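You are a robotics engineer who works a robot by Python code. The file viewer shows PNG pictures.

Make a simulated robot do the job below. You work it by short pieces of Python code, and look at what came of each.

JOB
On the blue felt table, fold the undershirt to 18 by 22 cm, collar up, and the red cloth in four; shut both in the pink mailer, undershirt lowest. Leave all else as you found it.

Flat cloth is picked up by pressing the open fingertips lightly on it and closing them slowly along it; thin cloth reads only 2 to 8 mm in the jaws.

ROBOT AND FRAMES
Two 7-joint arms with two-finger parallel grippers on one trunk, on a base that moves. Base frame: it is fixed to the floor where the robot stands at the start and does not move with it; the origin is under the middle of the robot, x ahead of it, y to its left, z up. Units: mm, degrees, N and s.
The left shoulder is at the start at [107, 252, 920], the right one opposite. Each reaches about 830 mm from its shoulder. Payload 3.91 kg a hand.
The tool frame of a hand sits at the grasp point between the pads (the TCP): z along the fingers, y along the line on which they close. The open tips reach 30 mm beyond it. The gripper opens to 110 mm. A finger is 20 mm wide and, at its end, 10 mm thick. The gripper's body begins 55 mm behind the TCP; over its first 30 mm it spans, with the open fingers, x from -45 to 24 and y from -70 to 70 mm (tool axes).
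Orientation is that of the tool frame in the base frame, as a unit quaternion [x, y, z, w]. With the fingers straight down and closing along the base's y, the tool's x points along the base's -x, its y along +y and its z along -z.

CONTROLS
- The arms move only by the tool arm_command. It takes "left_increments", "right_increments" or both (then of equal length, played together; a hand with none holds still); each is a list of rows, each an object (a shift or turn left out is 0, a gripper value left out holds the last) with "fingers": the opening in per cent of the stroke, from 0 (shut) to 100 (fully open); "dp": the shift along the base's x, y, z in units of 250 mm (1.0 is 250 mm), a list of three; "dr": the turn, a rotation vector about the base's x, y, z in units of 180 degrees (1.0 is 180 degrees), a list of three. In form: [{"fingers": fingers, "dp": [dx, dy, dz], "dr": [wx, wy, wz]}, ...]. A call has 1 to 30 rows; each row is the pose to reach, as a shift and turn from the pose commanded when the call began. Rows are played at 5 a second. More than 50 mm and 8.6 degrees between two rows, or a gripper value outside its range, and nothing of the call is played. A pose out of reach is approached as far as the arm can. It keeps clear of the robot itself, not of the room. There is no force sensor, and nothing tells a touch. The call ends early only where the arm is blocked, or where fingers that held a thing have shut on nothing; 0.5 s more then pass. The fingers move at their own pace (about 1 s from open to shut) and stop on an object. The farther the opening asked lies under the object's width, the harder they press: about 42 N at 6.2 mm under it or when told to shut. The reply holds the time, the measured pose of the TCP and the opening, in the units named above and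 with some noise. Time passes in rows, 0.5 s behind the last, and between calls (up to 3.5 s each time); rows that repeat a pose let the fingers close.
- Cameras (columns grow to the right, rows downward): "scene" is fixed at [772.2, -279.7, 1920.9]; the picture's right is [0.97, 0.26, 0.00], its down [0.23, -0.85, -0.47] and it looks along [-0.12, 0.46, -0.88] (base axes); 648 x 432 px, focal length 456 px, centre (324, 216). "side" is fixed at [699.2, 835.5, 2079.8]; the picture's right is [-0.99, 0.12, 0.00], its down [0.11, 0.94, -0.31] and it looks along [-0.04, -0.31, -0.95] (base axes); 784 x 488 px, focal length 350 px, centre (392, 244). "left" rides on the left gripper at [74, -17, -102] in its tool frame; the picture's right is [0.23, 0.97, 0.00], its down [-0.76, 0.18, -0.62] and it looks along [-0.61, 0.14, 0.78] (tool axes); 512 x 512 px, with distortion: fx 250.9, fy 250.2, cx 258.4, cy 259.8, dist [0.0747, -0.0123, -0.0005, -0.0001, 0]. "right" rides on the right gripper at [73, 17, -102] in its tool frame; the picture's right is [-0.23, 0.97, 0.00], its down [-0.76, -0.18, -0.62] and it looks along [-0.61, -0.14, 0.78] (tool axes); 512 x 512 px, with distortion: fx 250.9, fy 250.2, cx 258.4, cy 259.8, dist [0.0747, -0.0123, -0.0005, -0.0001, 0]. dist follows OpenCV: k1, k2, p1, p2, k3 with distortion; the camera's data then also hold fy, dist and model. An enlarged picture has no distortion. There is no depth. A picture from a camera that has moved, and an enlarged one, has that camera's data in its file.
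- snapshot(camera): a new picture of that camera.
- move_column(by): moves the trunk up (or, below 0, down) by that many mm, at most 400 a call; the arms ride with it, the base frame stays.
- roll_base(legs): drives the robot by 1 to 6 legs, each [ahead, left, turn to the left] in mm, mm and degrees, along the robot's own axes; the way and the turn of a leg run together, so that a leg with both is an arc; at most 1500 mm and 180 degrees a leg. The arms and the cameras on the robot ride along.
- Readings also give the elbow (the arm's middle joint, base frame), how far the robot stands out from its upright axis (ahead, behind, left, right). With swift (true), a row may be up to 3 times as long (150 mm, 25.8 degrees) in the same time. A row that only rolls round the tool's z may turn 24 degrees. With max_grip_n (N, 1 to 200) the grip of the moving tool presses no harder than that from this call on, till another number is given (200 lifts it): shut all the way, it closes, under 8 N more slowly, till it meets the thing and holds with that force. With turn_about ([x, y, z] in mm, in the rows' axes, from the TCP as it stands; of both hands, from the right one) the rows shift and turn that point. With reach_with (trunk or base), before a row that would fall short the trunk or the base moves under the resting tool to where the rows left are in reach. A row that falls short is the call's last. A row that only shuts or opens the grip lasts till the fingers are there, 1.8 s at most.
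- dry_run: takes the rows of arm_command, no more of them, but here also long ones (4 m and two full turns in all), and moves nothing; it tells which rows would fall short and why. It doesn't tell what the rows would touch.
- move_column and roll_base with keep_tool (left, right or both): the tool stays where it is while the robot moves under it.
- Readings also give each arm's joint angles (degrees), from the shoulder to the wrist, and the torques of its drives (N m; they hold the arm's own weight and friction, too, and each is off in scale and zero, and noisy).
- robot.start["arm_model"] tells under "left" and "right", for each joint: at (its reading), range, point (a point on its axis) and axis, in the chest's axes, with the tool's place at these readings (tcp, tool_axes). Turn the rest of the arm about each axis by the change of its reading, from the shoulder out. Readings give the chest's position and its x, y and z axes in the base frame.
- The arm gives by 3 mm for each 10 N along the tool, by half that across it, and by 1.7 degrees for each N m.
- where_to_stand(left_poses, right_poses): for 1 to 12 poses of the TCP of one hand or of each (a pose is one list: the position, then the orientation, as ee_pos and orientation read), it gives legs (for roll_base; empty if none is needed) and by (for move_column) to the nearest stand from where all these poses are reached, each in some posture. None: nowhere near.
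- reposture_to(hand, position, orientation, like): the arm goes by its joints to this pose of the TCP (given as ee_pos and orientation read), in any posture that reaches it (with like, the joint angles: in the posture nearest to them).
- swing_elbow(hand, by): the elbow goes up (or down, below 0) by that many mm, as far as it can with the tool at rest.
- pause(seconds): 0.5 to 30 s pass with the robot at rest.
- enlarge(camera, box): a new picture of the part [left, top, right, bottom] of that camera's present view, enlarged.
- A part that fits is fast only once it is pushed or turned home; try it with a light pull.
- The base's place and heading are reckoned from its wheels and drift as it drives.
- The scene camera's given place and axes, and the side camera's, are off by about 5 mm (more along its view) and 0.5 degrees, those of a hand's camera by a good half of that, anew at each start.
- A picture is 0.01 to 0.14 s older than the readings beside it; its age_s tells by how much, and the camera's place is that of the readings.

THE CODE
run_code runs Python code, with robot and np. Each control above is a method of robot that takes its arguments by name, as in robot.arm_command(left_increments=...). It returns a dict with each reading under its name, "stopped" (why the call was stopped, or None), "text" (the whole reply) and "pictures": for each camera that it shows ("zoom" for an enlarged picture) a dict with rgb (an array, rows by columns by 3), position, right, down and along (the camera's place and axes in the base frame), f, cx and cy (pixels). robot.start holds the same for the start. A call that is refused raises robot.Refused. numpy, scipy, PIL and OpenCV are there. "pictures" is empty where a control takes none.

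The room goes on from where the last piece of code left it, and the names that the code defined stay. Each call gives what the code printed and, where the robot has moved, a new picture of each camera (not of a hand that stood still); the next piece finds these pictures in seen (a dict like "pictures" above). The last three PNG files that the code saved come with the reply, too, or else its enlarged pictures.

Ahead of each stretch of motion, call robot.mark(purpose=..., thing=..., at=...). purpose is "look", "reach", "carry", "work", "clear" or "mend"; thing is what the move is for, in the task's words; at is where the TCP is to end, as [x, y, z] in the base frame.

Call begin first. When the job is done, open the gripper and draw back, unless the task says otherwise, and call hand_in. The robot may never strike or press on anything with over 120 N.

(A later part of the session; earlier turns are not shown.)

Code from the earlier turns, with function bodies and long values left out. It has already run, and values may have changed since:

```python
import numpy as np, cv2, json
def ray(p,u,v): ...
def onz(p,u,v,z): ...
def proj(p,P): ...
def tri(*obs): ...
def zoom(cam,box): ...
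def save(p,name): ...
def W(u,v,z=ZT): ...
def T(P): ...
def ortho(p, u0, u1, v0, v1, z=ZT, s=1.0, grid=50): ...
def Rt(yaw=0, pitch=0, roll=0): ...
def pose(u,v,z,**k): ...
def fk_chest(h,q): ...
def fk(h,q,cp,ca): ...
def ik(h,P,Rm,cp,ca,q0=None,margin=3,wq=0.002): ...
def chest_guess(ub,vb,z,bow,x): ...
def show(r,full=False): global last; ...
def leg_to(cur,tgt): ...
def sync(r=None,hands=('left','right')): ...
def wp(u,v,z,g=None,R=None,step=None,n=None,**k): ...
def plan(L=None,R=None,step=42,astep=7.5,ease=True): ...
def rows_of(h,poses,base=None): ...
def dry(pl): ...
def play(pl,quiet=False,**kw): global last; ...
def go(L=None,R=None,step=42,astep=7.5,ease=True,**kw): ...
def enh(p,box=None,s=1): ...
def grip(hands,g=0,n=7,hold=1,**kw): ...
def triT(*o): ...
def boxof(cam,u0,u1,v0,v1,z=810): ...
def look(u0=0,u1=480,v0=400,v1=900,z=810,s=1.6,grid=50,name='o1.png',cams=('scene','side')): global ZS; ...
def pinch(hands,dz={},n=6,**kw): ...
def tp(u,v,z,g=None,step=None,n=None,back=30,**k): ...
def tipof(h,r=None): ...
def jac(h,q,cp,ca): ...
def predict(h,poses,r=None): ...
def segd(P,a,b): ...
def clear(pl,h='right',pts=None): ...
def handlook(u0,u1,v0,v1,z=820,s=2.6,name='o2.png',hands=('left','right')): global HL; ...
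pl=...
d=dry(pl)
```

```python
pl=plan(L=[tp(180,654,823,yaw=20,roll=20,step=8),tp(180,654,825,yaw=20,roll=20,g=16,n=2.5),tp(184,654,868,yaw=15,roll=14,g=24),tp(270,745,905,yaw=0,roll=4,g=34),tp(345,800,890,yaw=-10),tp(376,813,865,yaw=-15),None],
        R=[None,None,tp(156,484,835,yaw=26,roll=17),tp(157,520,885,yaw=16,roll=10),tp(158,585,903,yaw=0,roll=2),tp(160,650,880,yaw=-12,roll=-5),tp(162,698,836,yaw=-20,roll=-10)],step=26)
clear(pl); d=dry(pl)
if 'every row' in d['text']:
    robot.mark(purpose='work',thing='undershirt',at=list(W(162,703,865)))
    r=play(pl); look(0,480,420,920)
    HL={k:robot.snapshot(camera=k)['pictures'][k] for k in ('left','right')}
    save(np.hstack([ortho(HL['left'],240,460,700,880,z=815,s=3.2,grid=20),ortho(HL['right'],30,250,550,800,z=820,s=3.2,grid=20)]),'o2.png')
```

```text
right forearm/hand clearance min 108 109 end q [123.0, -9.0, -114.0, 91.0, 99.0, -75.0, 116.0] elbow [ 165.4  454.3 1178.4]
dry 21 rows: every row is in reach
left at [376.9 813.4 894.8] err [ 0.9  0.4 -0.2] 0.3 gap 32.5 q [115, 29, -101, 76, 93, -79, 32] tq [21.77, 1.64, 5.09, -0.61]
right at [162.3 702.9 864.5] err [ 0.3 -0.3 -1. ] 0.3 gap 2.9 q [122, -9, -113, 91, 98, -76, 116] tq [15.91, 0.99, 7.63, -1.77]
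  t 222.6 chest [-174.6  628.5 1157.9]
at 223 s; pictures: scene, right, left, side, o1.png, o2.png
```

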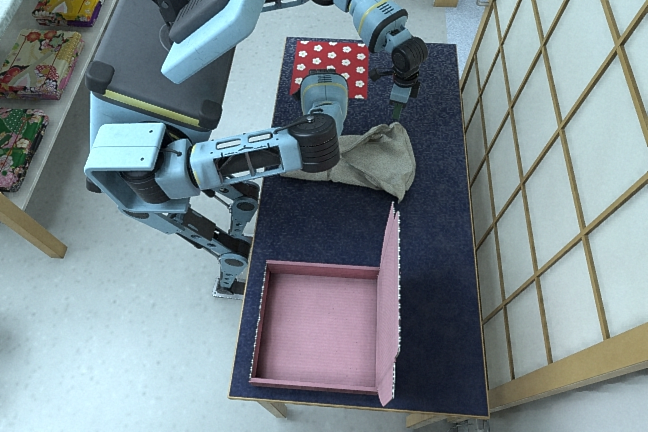

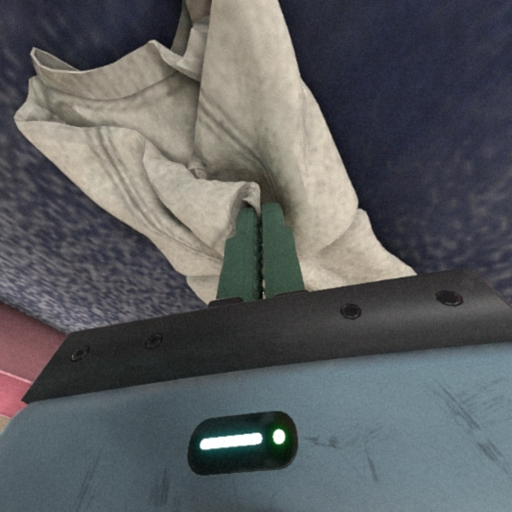

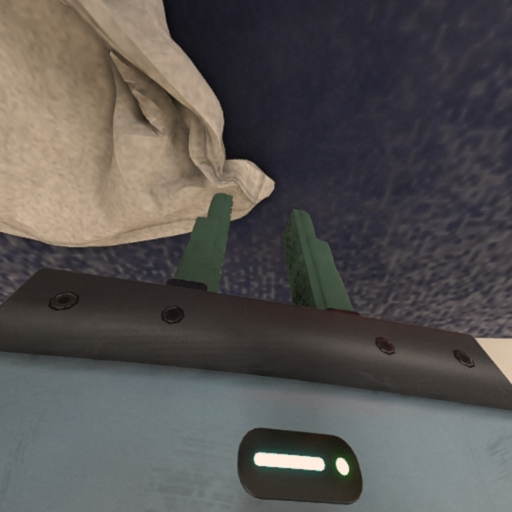

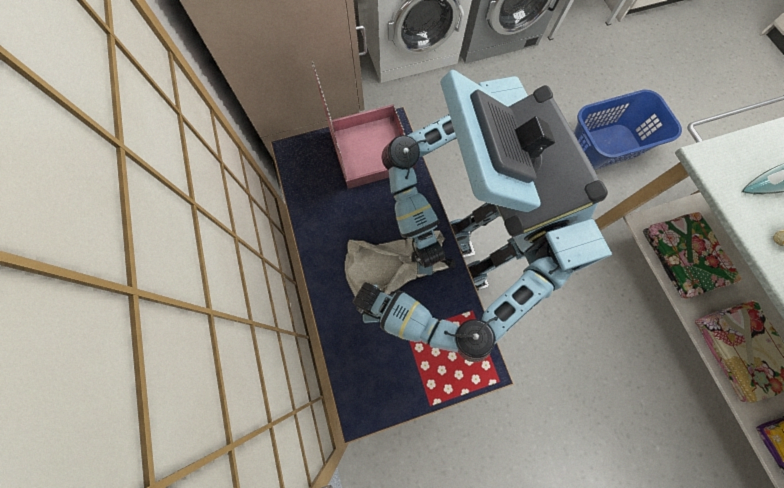

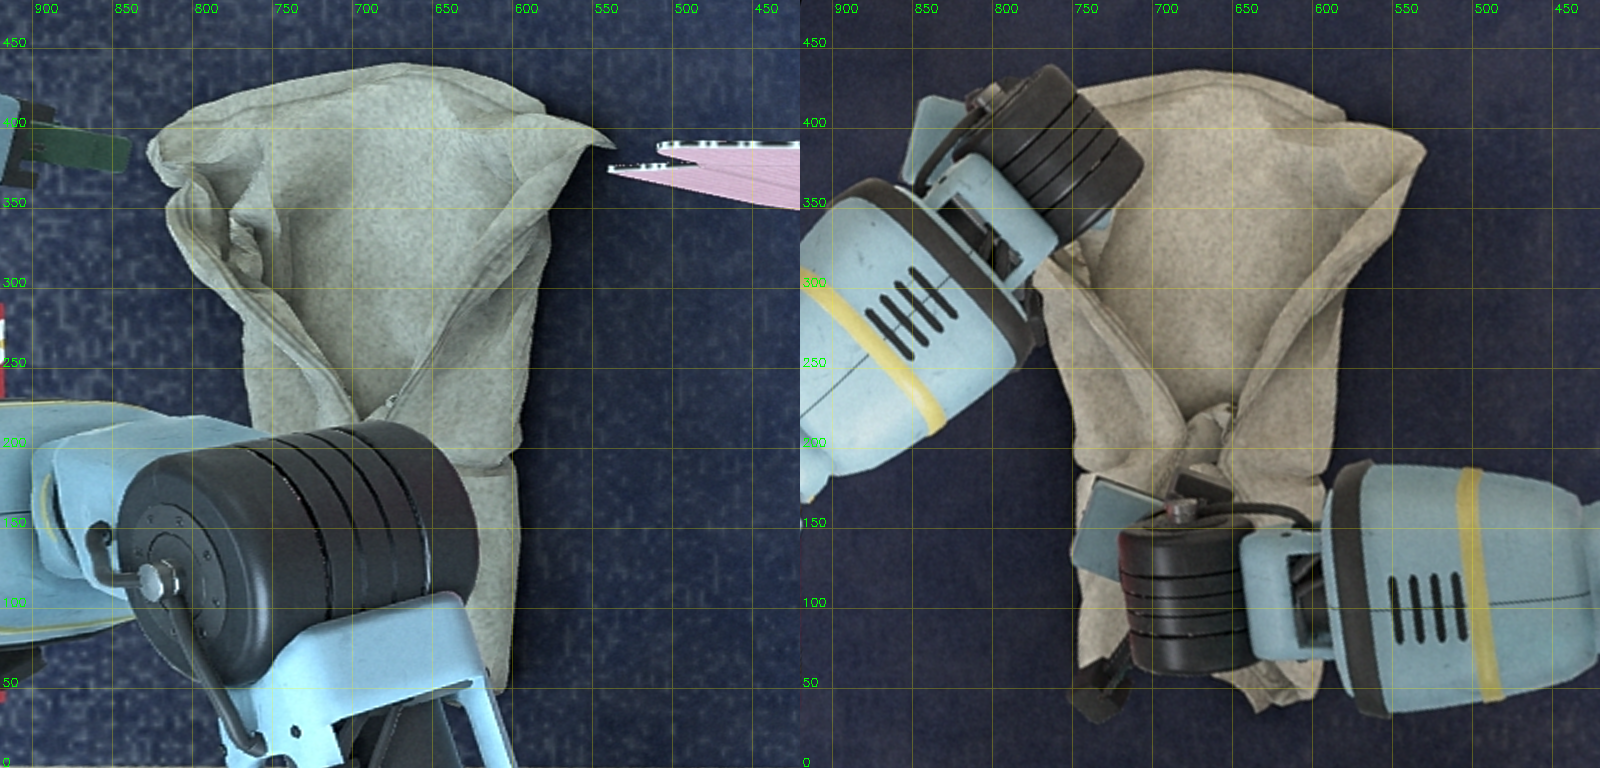

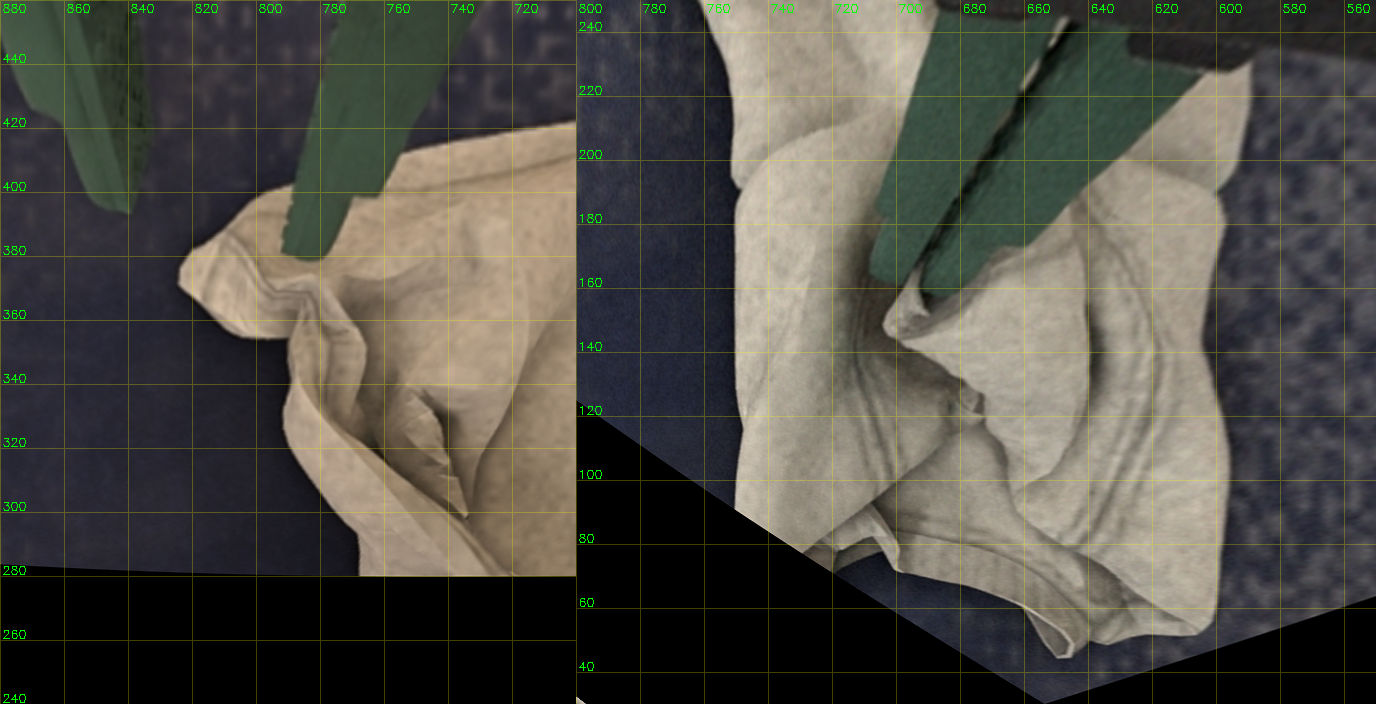

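```python
pl=plan(R=[tp(160,655,880,yaw=-12,roll=-5),tp(158,592,906,yaw=0,roll=2),tp(160,640,882,yaw=-12,roll=-7),tp(162,674,834,yaw=-20,roll=-14)],
        L=[None,tp(377,814,840,yaw=0,g=34),tp(377,814,818,yaw=0),tp(377,814,803.3,yaw=0)],step=22)
d=dry(pl)
if 'every row' in d['text']:
    robot.mark(purpose='work',thing='undershirt',at=list(W(162,681,863)))
    r=play(pl); look(0,480,420,920); handlook(30,250,550,800,hands=('right',),s=3.2)
```

```text
dry 13 rows: every row is in reach
left at [377.8 814.3 835. ] err [0.8 0.3 1.7] 0.4 gap 32.5 q [110, 28, -103, 72, 90, -73, 46] tq [18.65, 2.52, 2.56, -1.11]
right at [162.5 681.2 862.8] err [ 0.5 -0.1 -0.3] 0.3 gap 2.9 q [123, -8, -116, 92, 99, -77, 116] tq [15.49, 0.37, 7.27, -1.99]
  t 225.7 chest [-175.3  628.  1158.5]
at 226 s; pictures: scene, right, left, side, o1.png, o2.png
```

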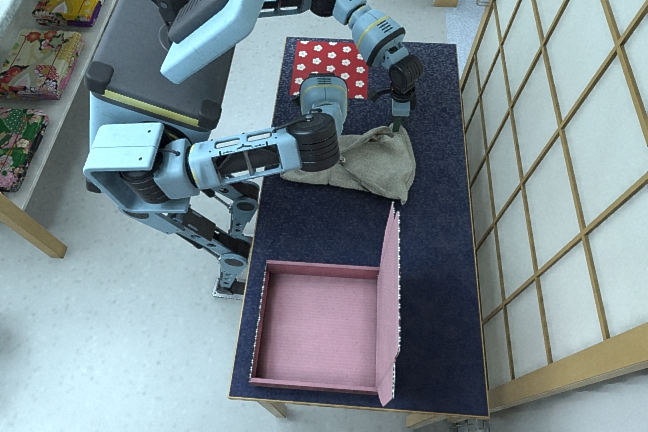

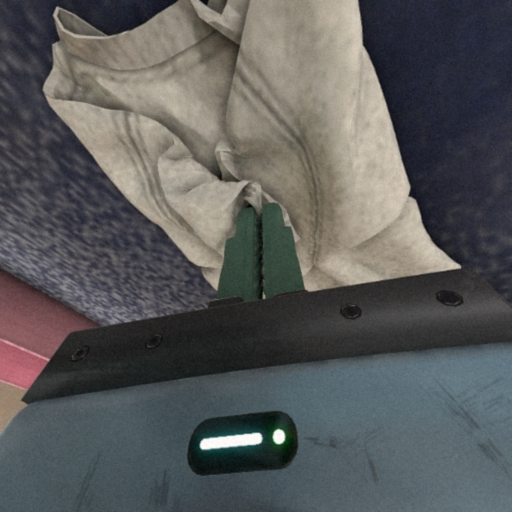

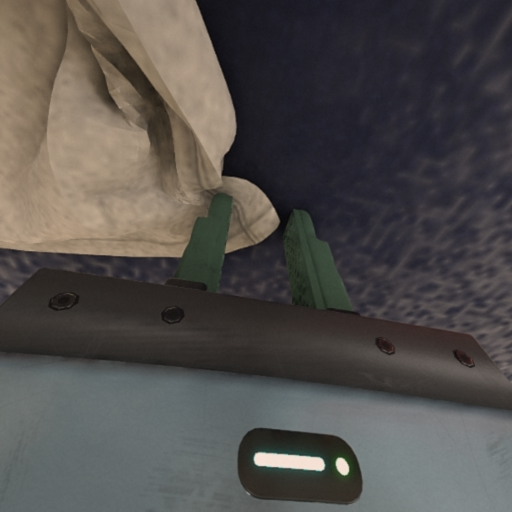

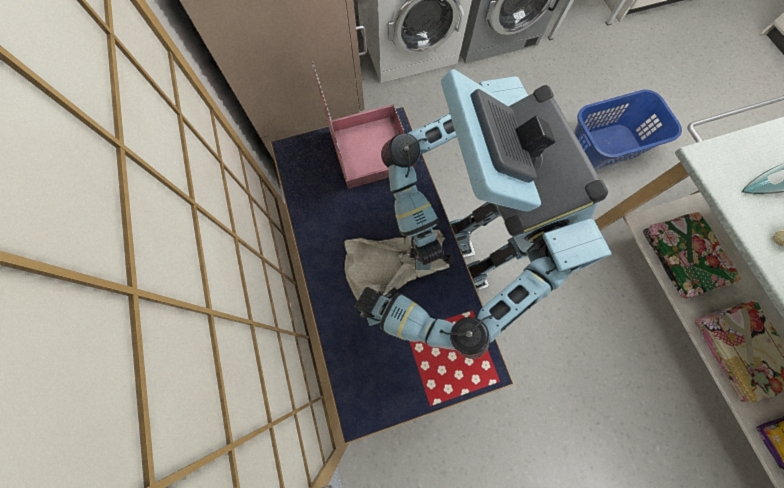

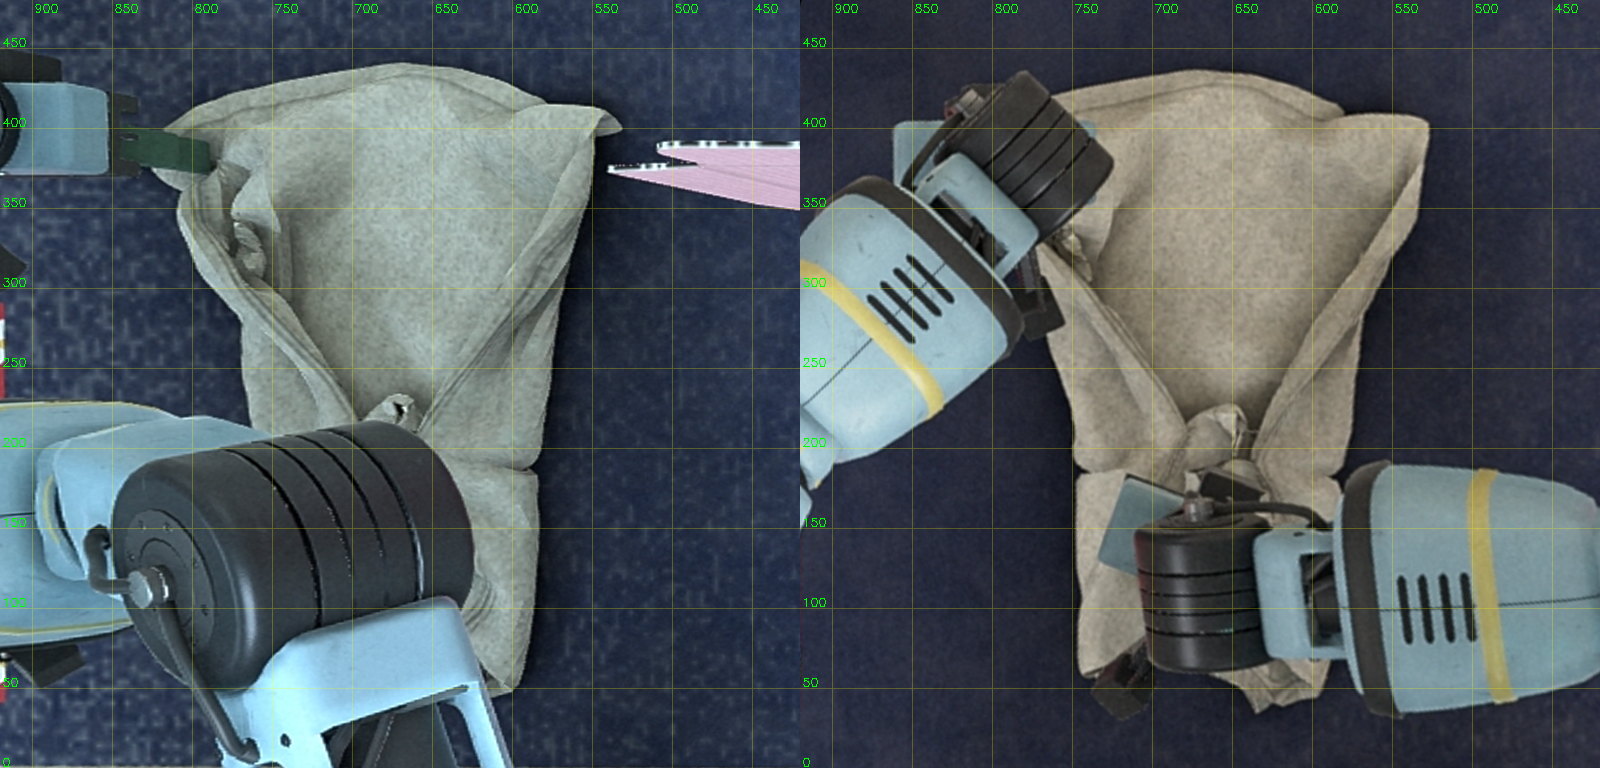

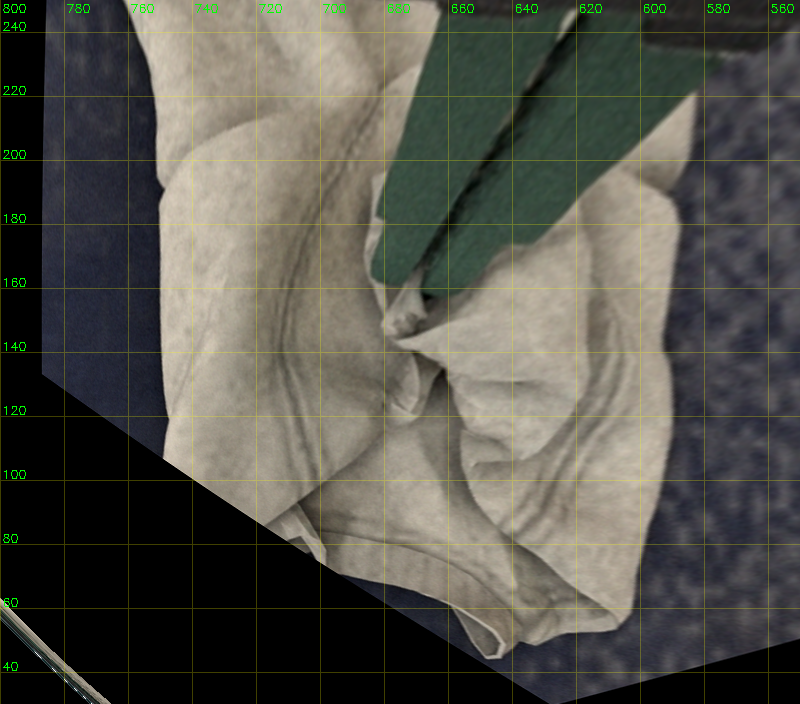

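```python
robot.mark(purpose='work',thing='undershirt',at=list(W(405,675,845)))
pl=plan(L=[dict(g=0,n=4),dict(g=0,n=2)],R=[tp(162,676,831,yaw=-20,roll=-14,g=16,n=4),tp(162,678,850,yaw=-20,roll=-14,g=20,n=2)],ease=False)
r=play(pl)
if r['left_finger_gap']>1.5:
    pl=plan(L=[tp(398,818,826,pitch=5),tp(420,808,838,pitch=10,roll=4),tp(422,760,868,pitch=14,roll=12),tp(420,715,856,pitch=18,roll=22),tp(418,686,823,pitch=20,roll=30)],
            R=[tp(165,665,885,yaw=-15,roll=-8,g=28),tp(190,580,910,yaw=0,roll=0,pitch=6,g=34),tp(240,505,905,pitch=14),None,None],step=24)
    clear(pl); d=dry(pl)
    if 'every row' in d['text']:
        r=play(pl); look(0,480,420,920)
```

```text
left at [378.2 813.7 835.2] err [ 1.2 -0.3  1.9] 0.6 gap 2.5 q [110, 28, -103, 73, 90, -73, 46] tq [18.18, 2.92, 2.37, -0.75]
right at [162.  684.8 878.7] err [ 0.  -0.5 -0.4] 0.2 gap 20.4 q [125, -8, -114, 92, 100, -79, 116] tq [15.13, 0.89, 7.32, -2.5]
  t 237.6 chest [-174.9  628.1 1158.2]
right forearm/hand clearance min 110 110 end q [134.0, 31.0, -116.0, 121.0, 80.0, -67.0, 90.0] elbow [ 127.5  223.5 1230.4]
dry 15 rows: every row is in reach
left at [408.7 672.8 847. ] err [ 1.   0.9 -0.4] 0.3 gap 2.3 q [112, -6, -116, 54, 70, -84, 62] tq [22.06, 0.32, 2.71, -2.59]
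right at [233.7 505.5 934. ] err [ 1.   0.5 -0.1] 0.2 gap 33.6 q [134, 31, -116, 121, 80, -67, 90] tq [15.16, -0.61, 7.45, -2.01]
  t 241.5 chest [-174.6  628.4 1157.6]
at 241 s; pictures: scene, right, left, side, o1.png
```

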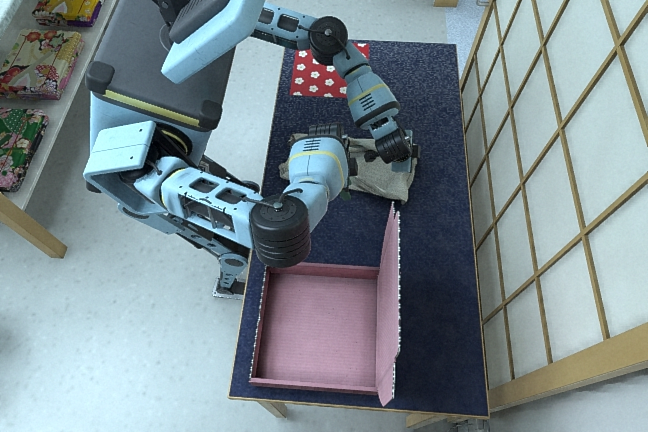

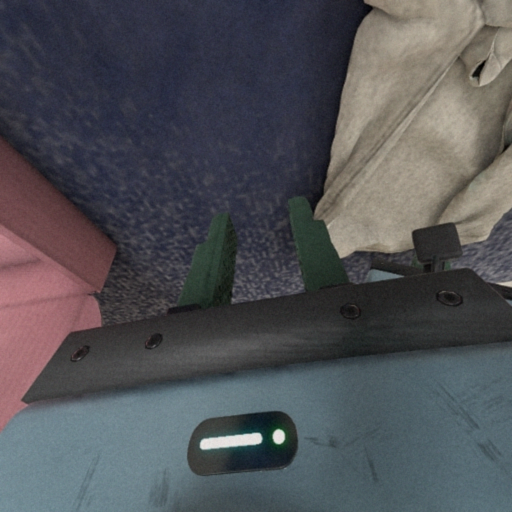

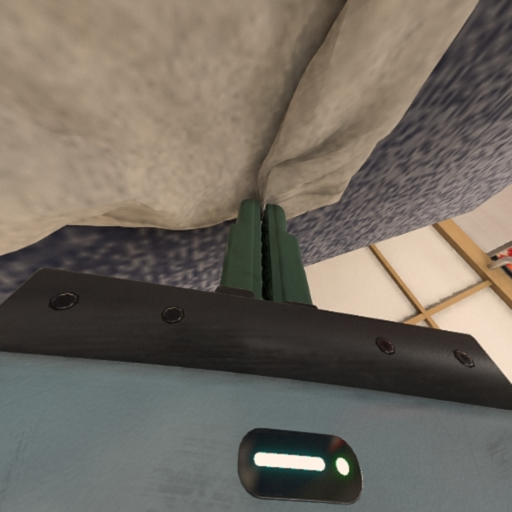

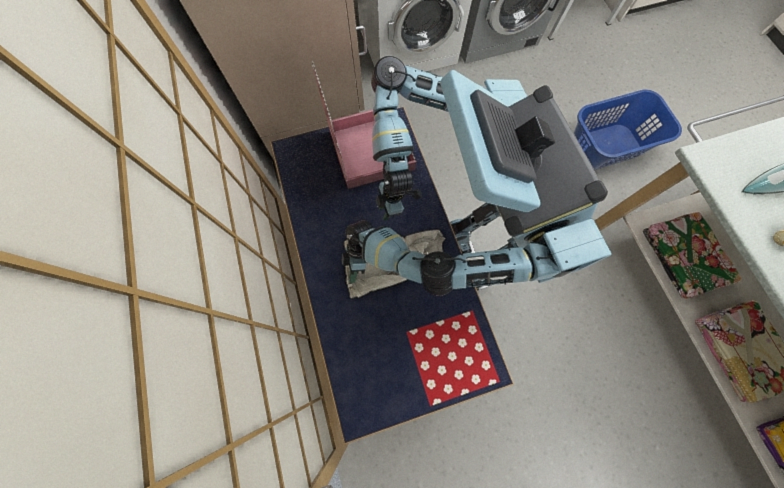

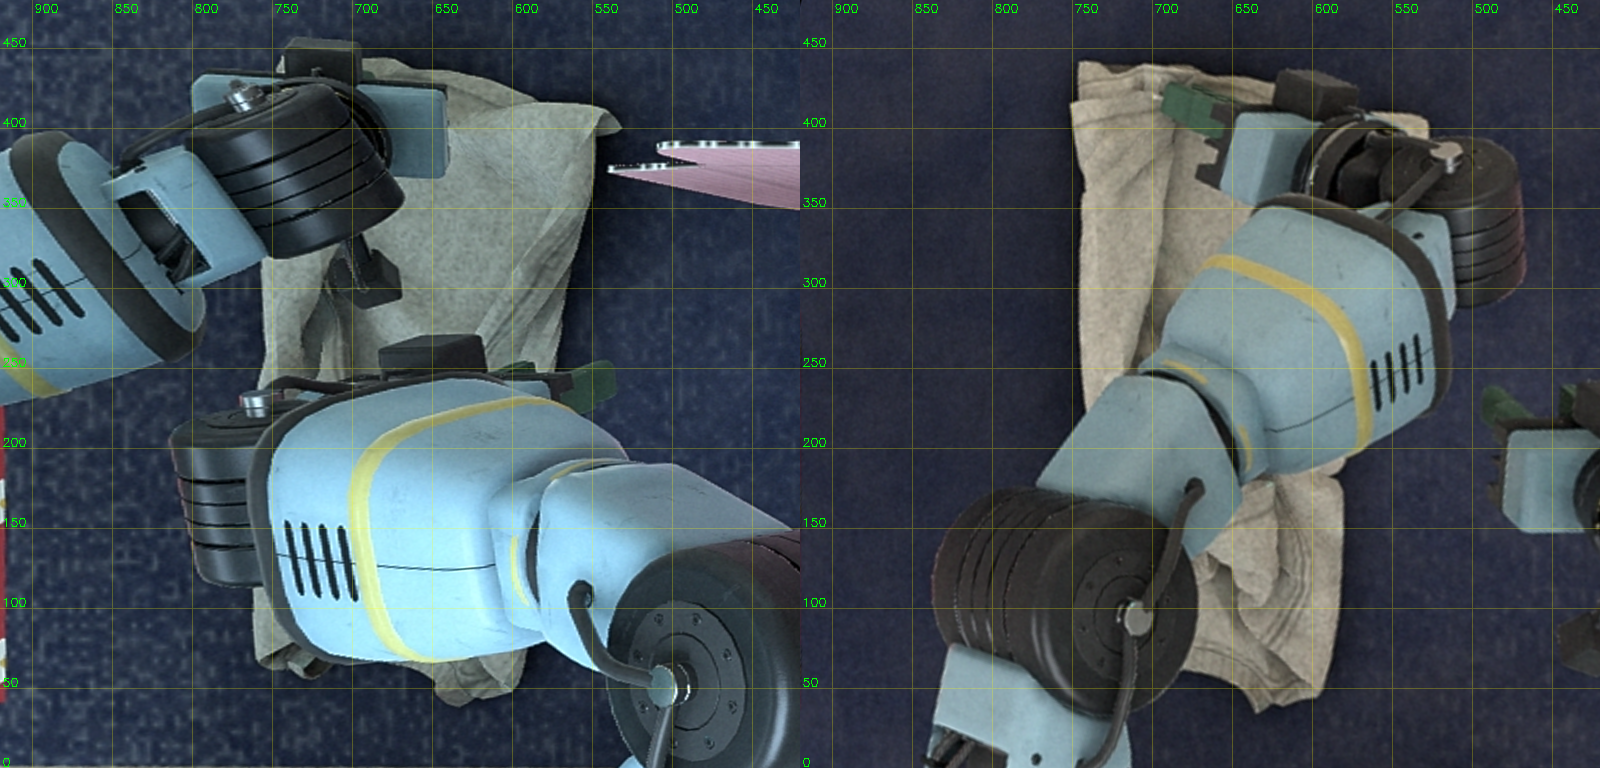

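```python
pl=plan(L=[tp(418,684,826,pitch=20,roll=30,g=14,n=2.5),tp(412,672,868,pitch=18,roll=20,g=22),tp(300,740,910,pitch=8,roll=0,yaw=-30,g=34),tp(160,770,905,pitch=0,roll=-4,yaw=-60),tp(95,765,890,pitch=-3,roll=-5,yaw=-80,g=40)],
        R=[None,None,tp(275,515,900,pitch=16),tp(350,535,885,pitch=20,g=36),tp(388,541,855,pitch=20)],step=32)
clear(pl); d=dry(pl)
if 'every row' in d['text']:
    robot.mark(purpose='reach',thing='undershirt',at=list(W(382,541,835)))
    r=play(pl); look(0,480,420,920); handlook(280,460,480,700,hands=('right',),s=3.5,z=815)
```

```text
right forearm/hand clearance min 46 97 end q [123.0, 18.0, -117.0, 87.0, 78.0, -59.0, 74.0] elbow [ 164.8  297.1 1179.8]
dry 17 rows: every row is in reach
left at [ 97.4 768.6 918.9] err [ 0.8  1.  -0.9] 0.3 gap 40.3 q [122, 44, -105, 139, 87, -74, 14] tq [13.77, 1.47, 4.34, 0.34]
right at [378.8 541.3 883.4] err [1.1 0.3 0.2] 0.3 gap 36.5 q [123, 18, -116, 87, 78, -60, 74] tq [18.83, -0.1, 7.52, -2.14]
  t 245.4 chest [-174.1  628.4 1156.7]
at 245 s; pictures: scene, right, left, side, o1.png, o2.png
```

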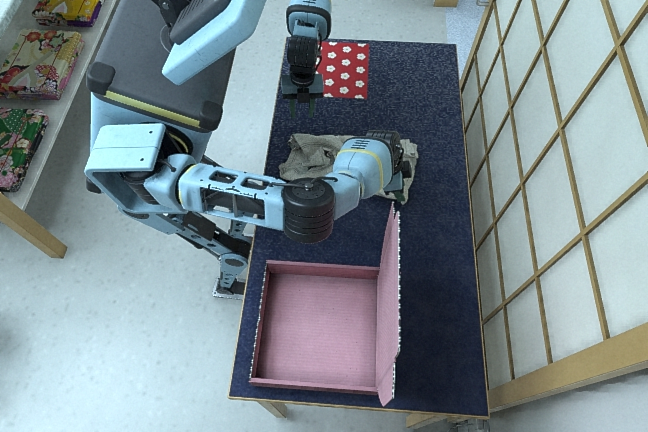

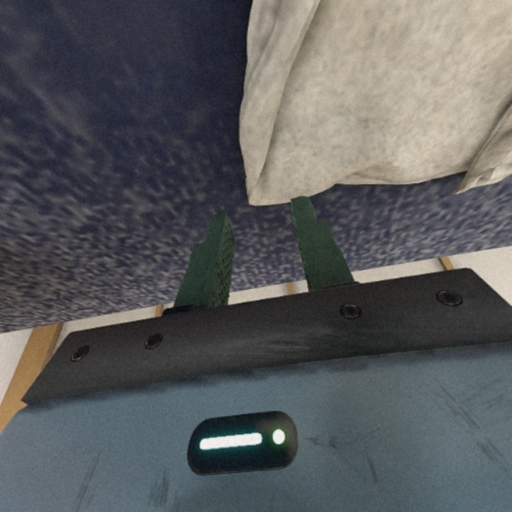

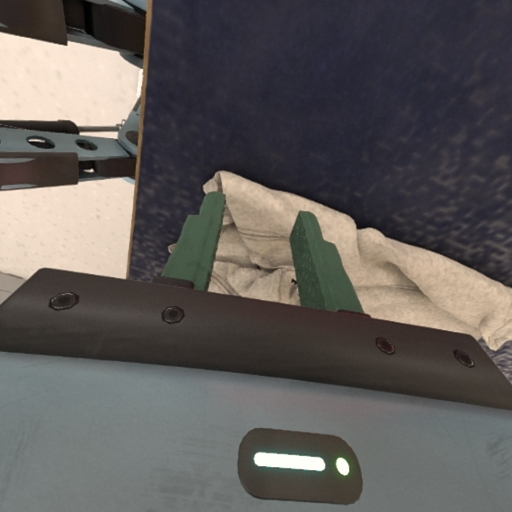

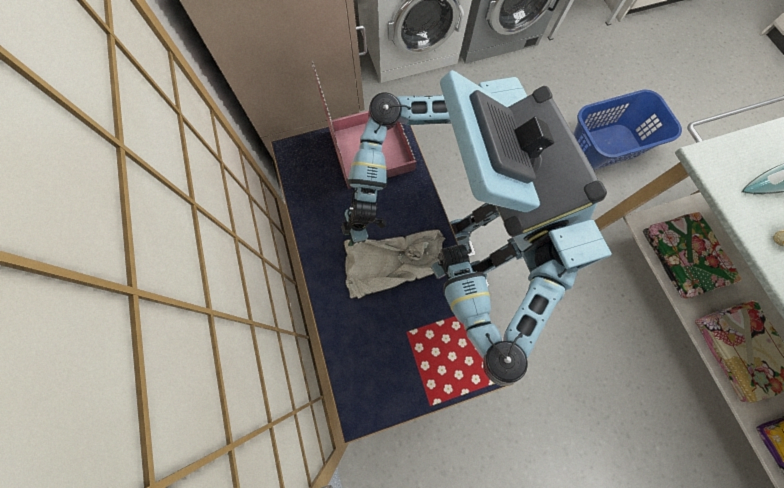

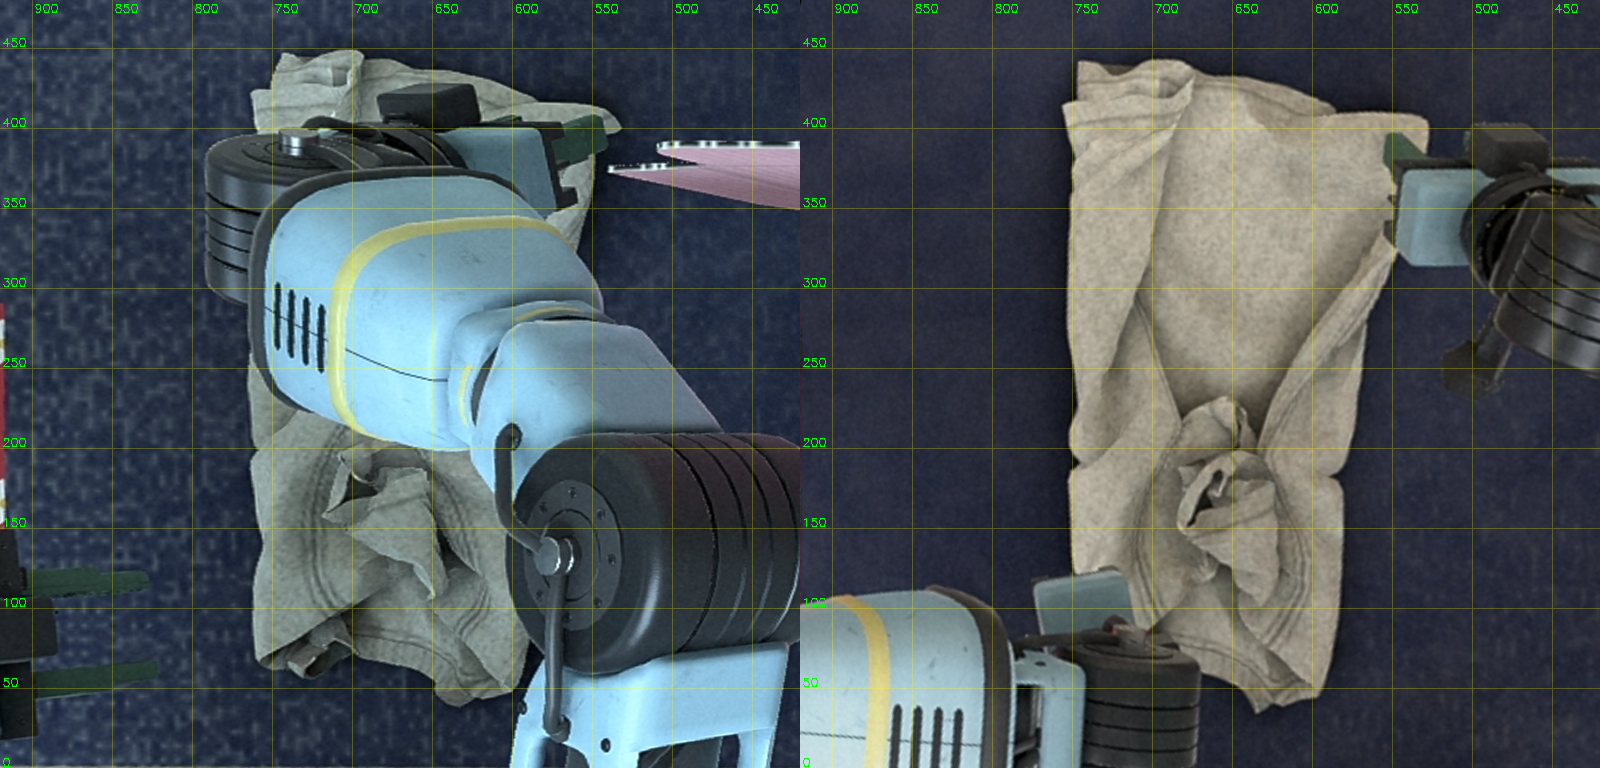

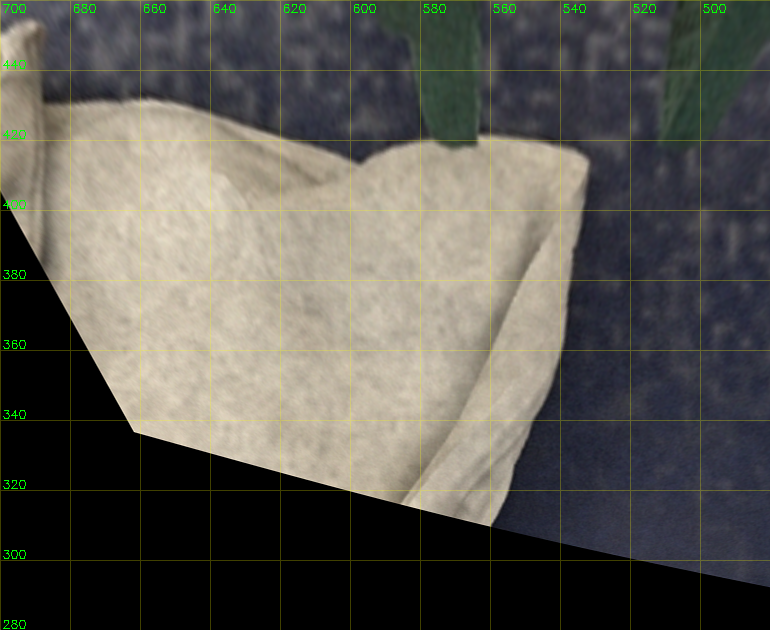

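```python
pl=plan(R=[tp(388,544,822,pitch=18,g=38),tp(388,544,806.5,pitch=18,step=7)],step=22)
clear(pl); r=play(pl)
robot.mark(purpose='work',thing='undershirt',at=list(W(392,650,848)))
r=pinch(['right'],n=3)
if r['right_finger_gap']>1.5:
    pl=plan(R=[tp(392,552,836,pitch=18,roll=-4),tp(398,585,856,pitch=19,roll=-10),tp(402,618,848,pitch=20,roll=-18),tp(403,640,824,pitch=20,roll=-25)],step=18)
    clear(pl); d=dry(pl)
    if 'every row' in d['text']:
        r=play(pl); look(0,480,420,920)
```

```text
right forearm/hand clearance min 44 107 end q [118.0, 16.0, -118.0, 82.0, 78.0, -57.0, 73.0] elbow [ 169.5  309.2 1148.1]
right at [380.  544.6 835. ] err [1.3 0.6 0. ] 0.2 gap 36.3 q [118, 16, -118, 81, 78, -57, 73] tq [18.36, -0.77, 7.01, -1.7]
  t 246.7 chest [-174.4  628.6 1157.1]
right at [379.8 544.5 835. ] err [1.1 0.5 0. ] 0.3 gap 2.3 q [118, 15, -118, 81, 78, -57, 73] tq [18.7, -0.69, 6.88, -2.21]
  t 253.3 chest [-174.6  628.5 1157.1]
right forearm/hand clearance min 47 114 end q [114.0, -18.0, -123.0, 45.0, 82.0, -79.0, 63.0] elbow [ 151.1  499.8 1122.2]
dry 10 rows: every row is in reach
right at [394.  651.9 849. ] err [ 1.3  0.  -0.5] 0.1 gap 2.3 q [101, -14, -94, 44, 50, -91, 57] tq [19.5, -3.42, 4.96, 0.11]
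  t 257.0 chest [-174.5  628.4 1157.6]
at 257 s; pictures: scene, right, side, o1.png
```

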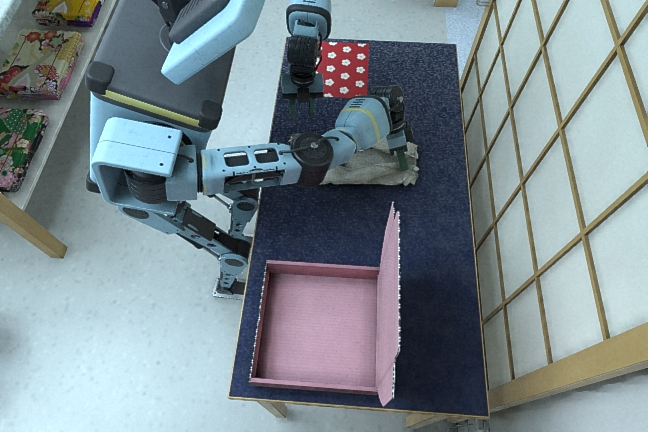

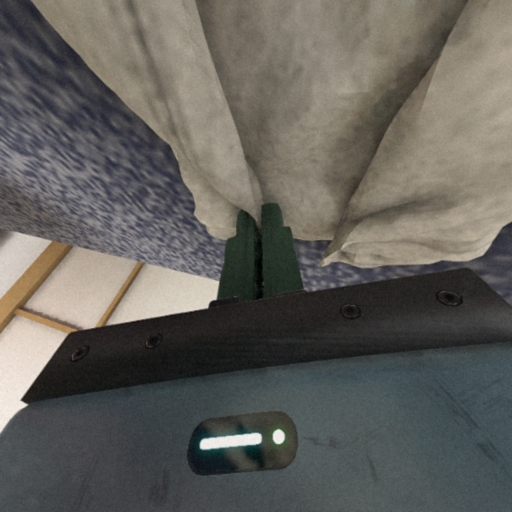

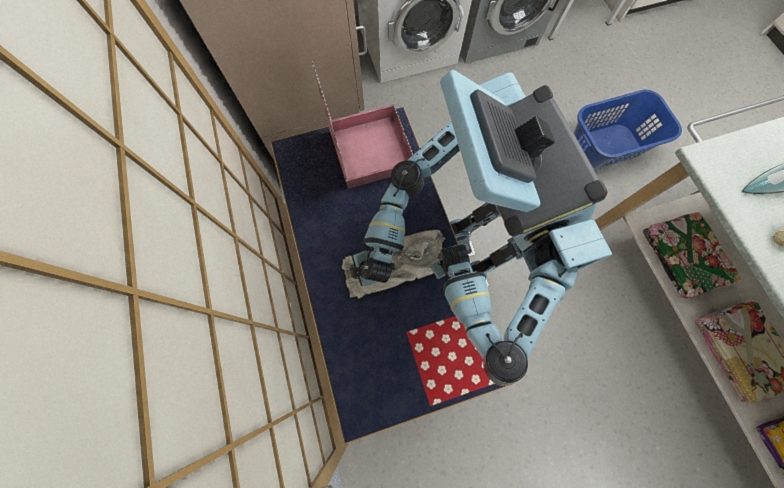

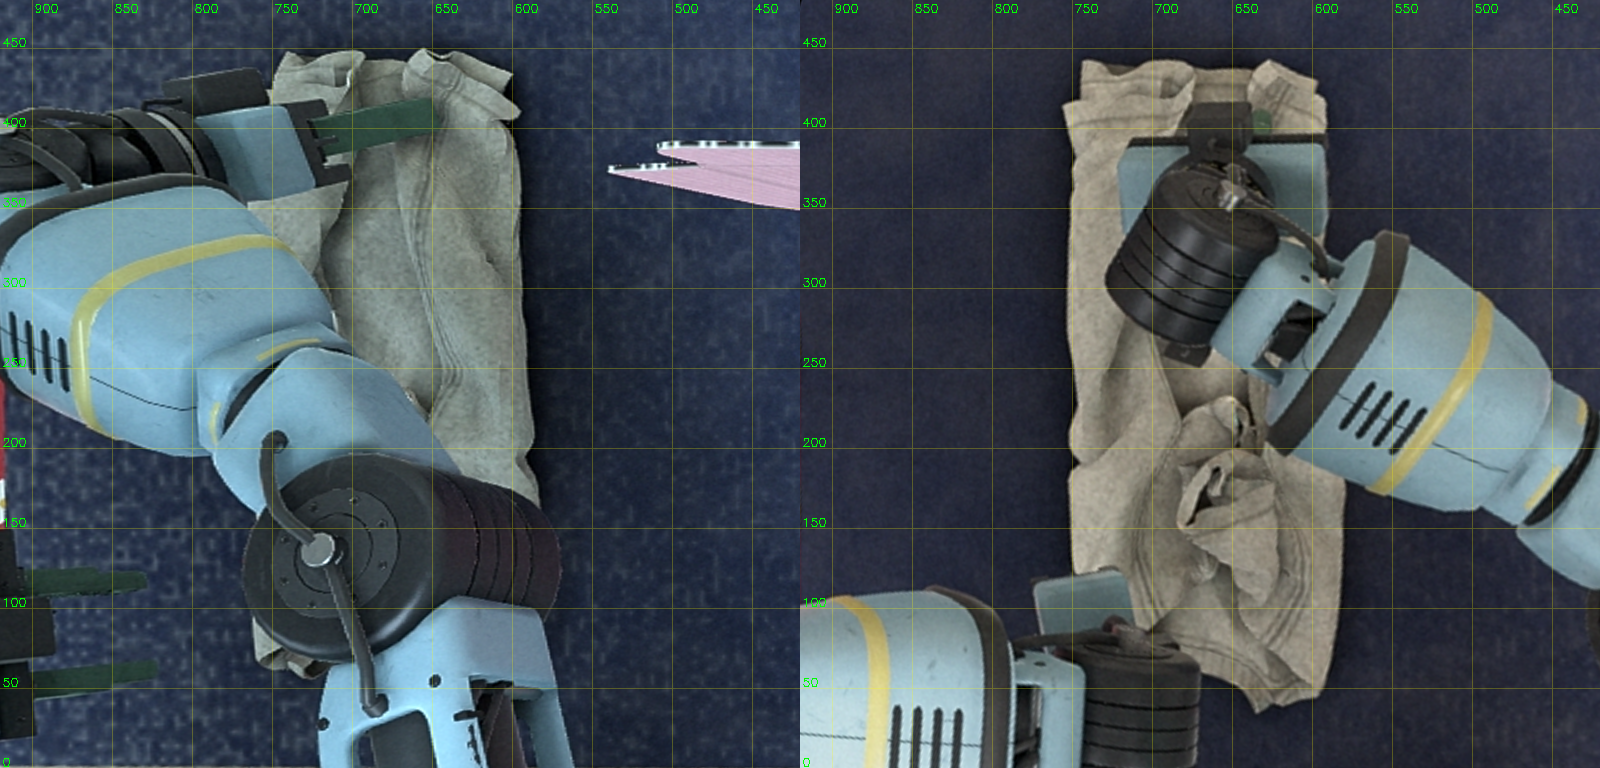

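```python
pl=plan(R=[tp(403,638,827,pitch=20,roll=-25,g=14,n=2.5),tp(396,645,868,pitch=18,roll=-16,g=22),tp(270,600,905,pitch=8,roll=0,yaw=30,g=32),tp(130,590,895,pitch=-2,roll=6,yaw=70),tp(58,598,860,pitch=-6,roll=8,yaw=90,g=40)],
        L=[None,None,None,None,tp(72,741,860,pitch=-6,roll=-8,yaw=-90,g=40)],step=32)
clear(pl); d=dry(pl)
if 'every row' in d['text']:
    robot.mark(purpose='reach',thing='undershirt',at=list(W(72,743,835)))
    r=play(pl); look(0,480,420,920)
    HL={k:robot.snapshot(camera=k)['pictures'][k] for k in ('left','right')}
    save(np.hstack([ortho(HL['left'],10,170,650,790,z=815,s=4.5,grid=20),ortho(HL['right'],10,170,550,690,z=815,s=4.5,grid=20)]),'o2.png')
```

```text
right forearm/hand clearance min 86 177 end q [93.0, 24.0, -85.0, 132.0, 75.0, -91.0, 15.0] elbow [ 134.6  267.1 1030.7]
dry 18 rows: every row is in reach
left at [ 75.8 745.1 888.9] err [ 0.7 -0.1 -0.6] 0.4 gap 40.3 q [116, 40, -107, 139, 82, -70, 8] tq [14.32, 1.91, 3.46, 1.12]
right at [ 61.8 594.4 888.8] err [ 0.7  0.6 -0.7] 0.4 gap 40.3 q [94, 24, -86, 132, 76, -90, 15] tq [13.14, -0.89, 7.18, 1.32]
  t 261.0 chest [-174.7  628.2 1157.9]
at 261 s; pictures: scene, right, left, side, o1.png, o2.png
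```

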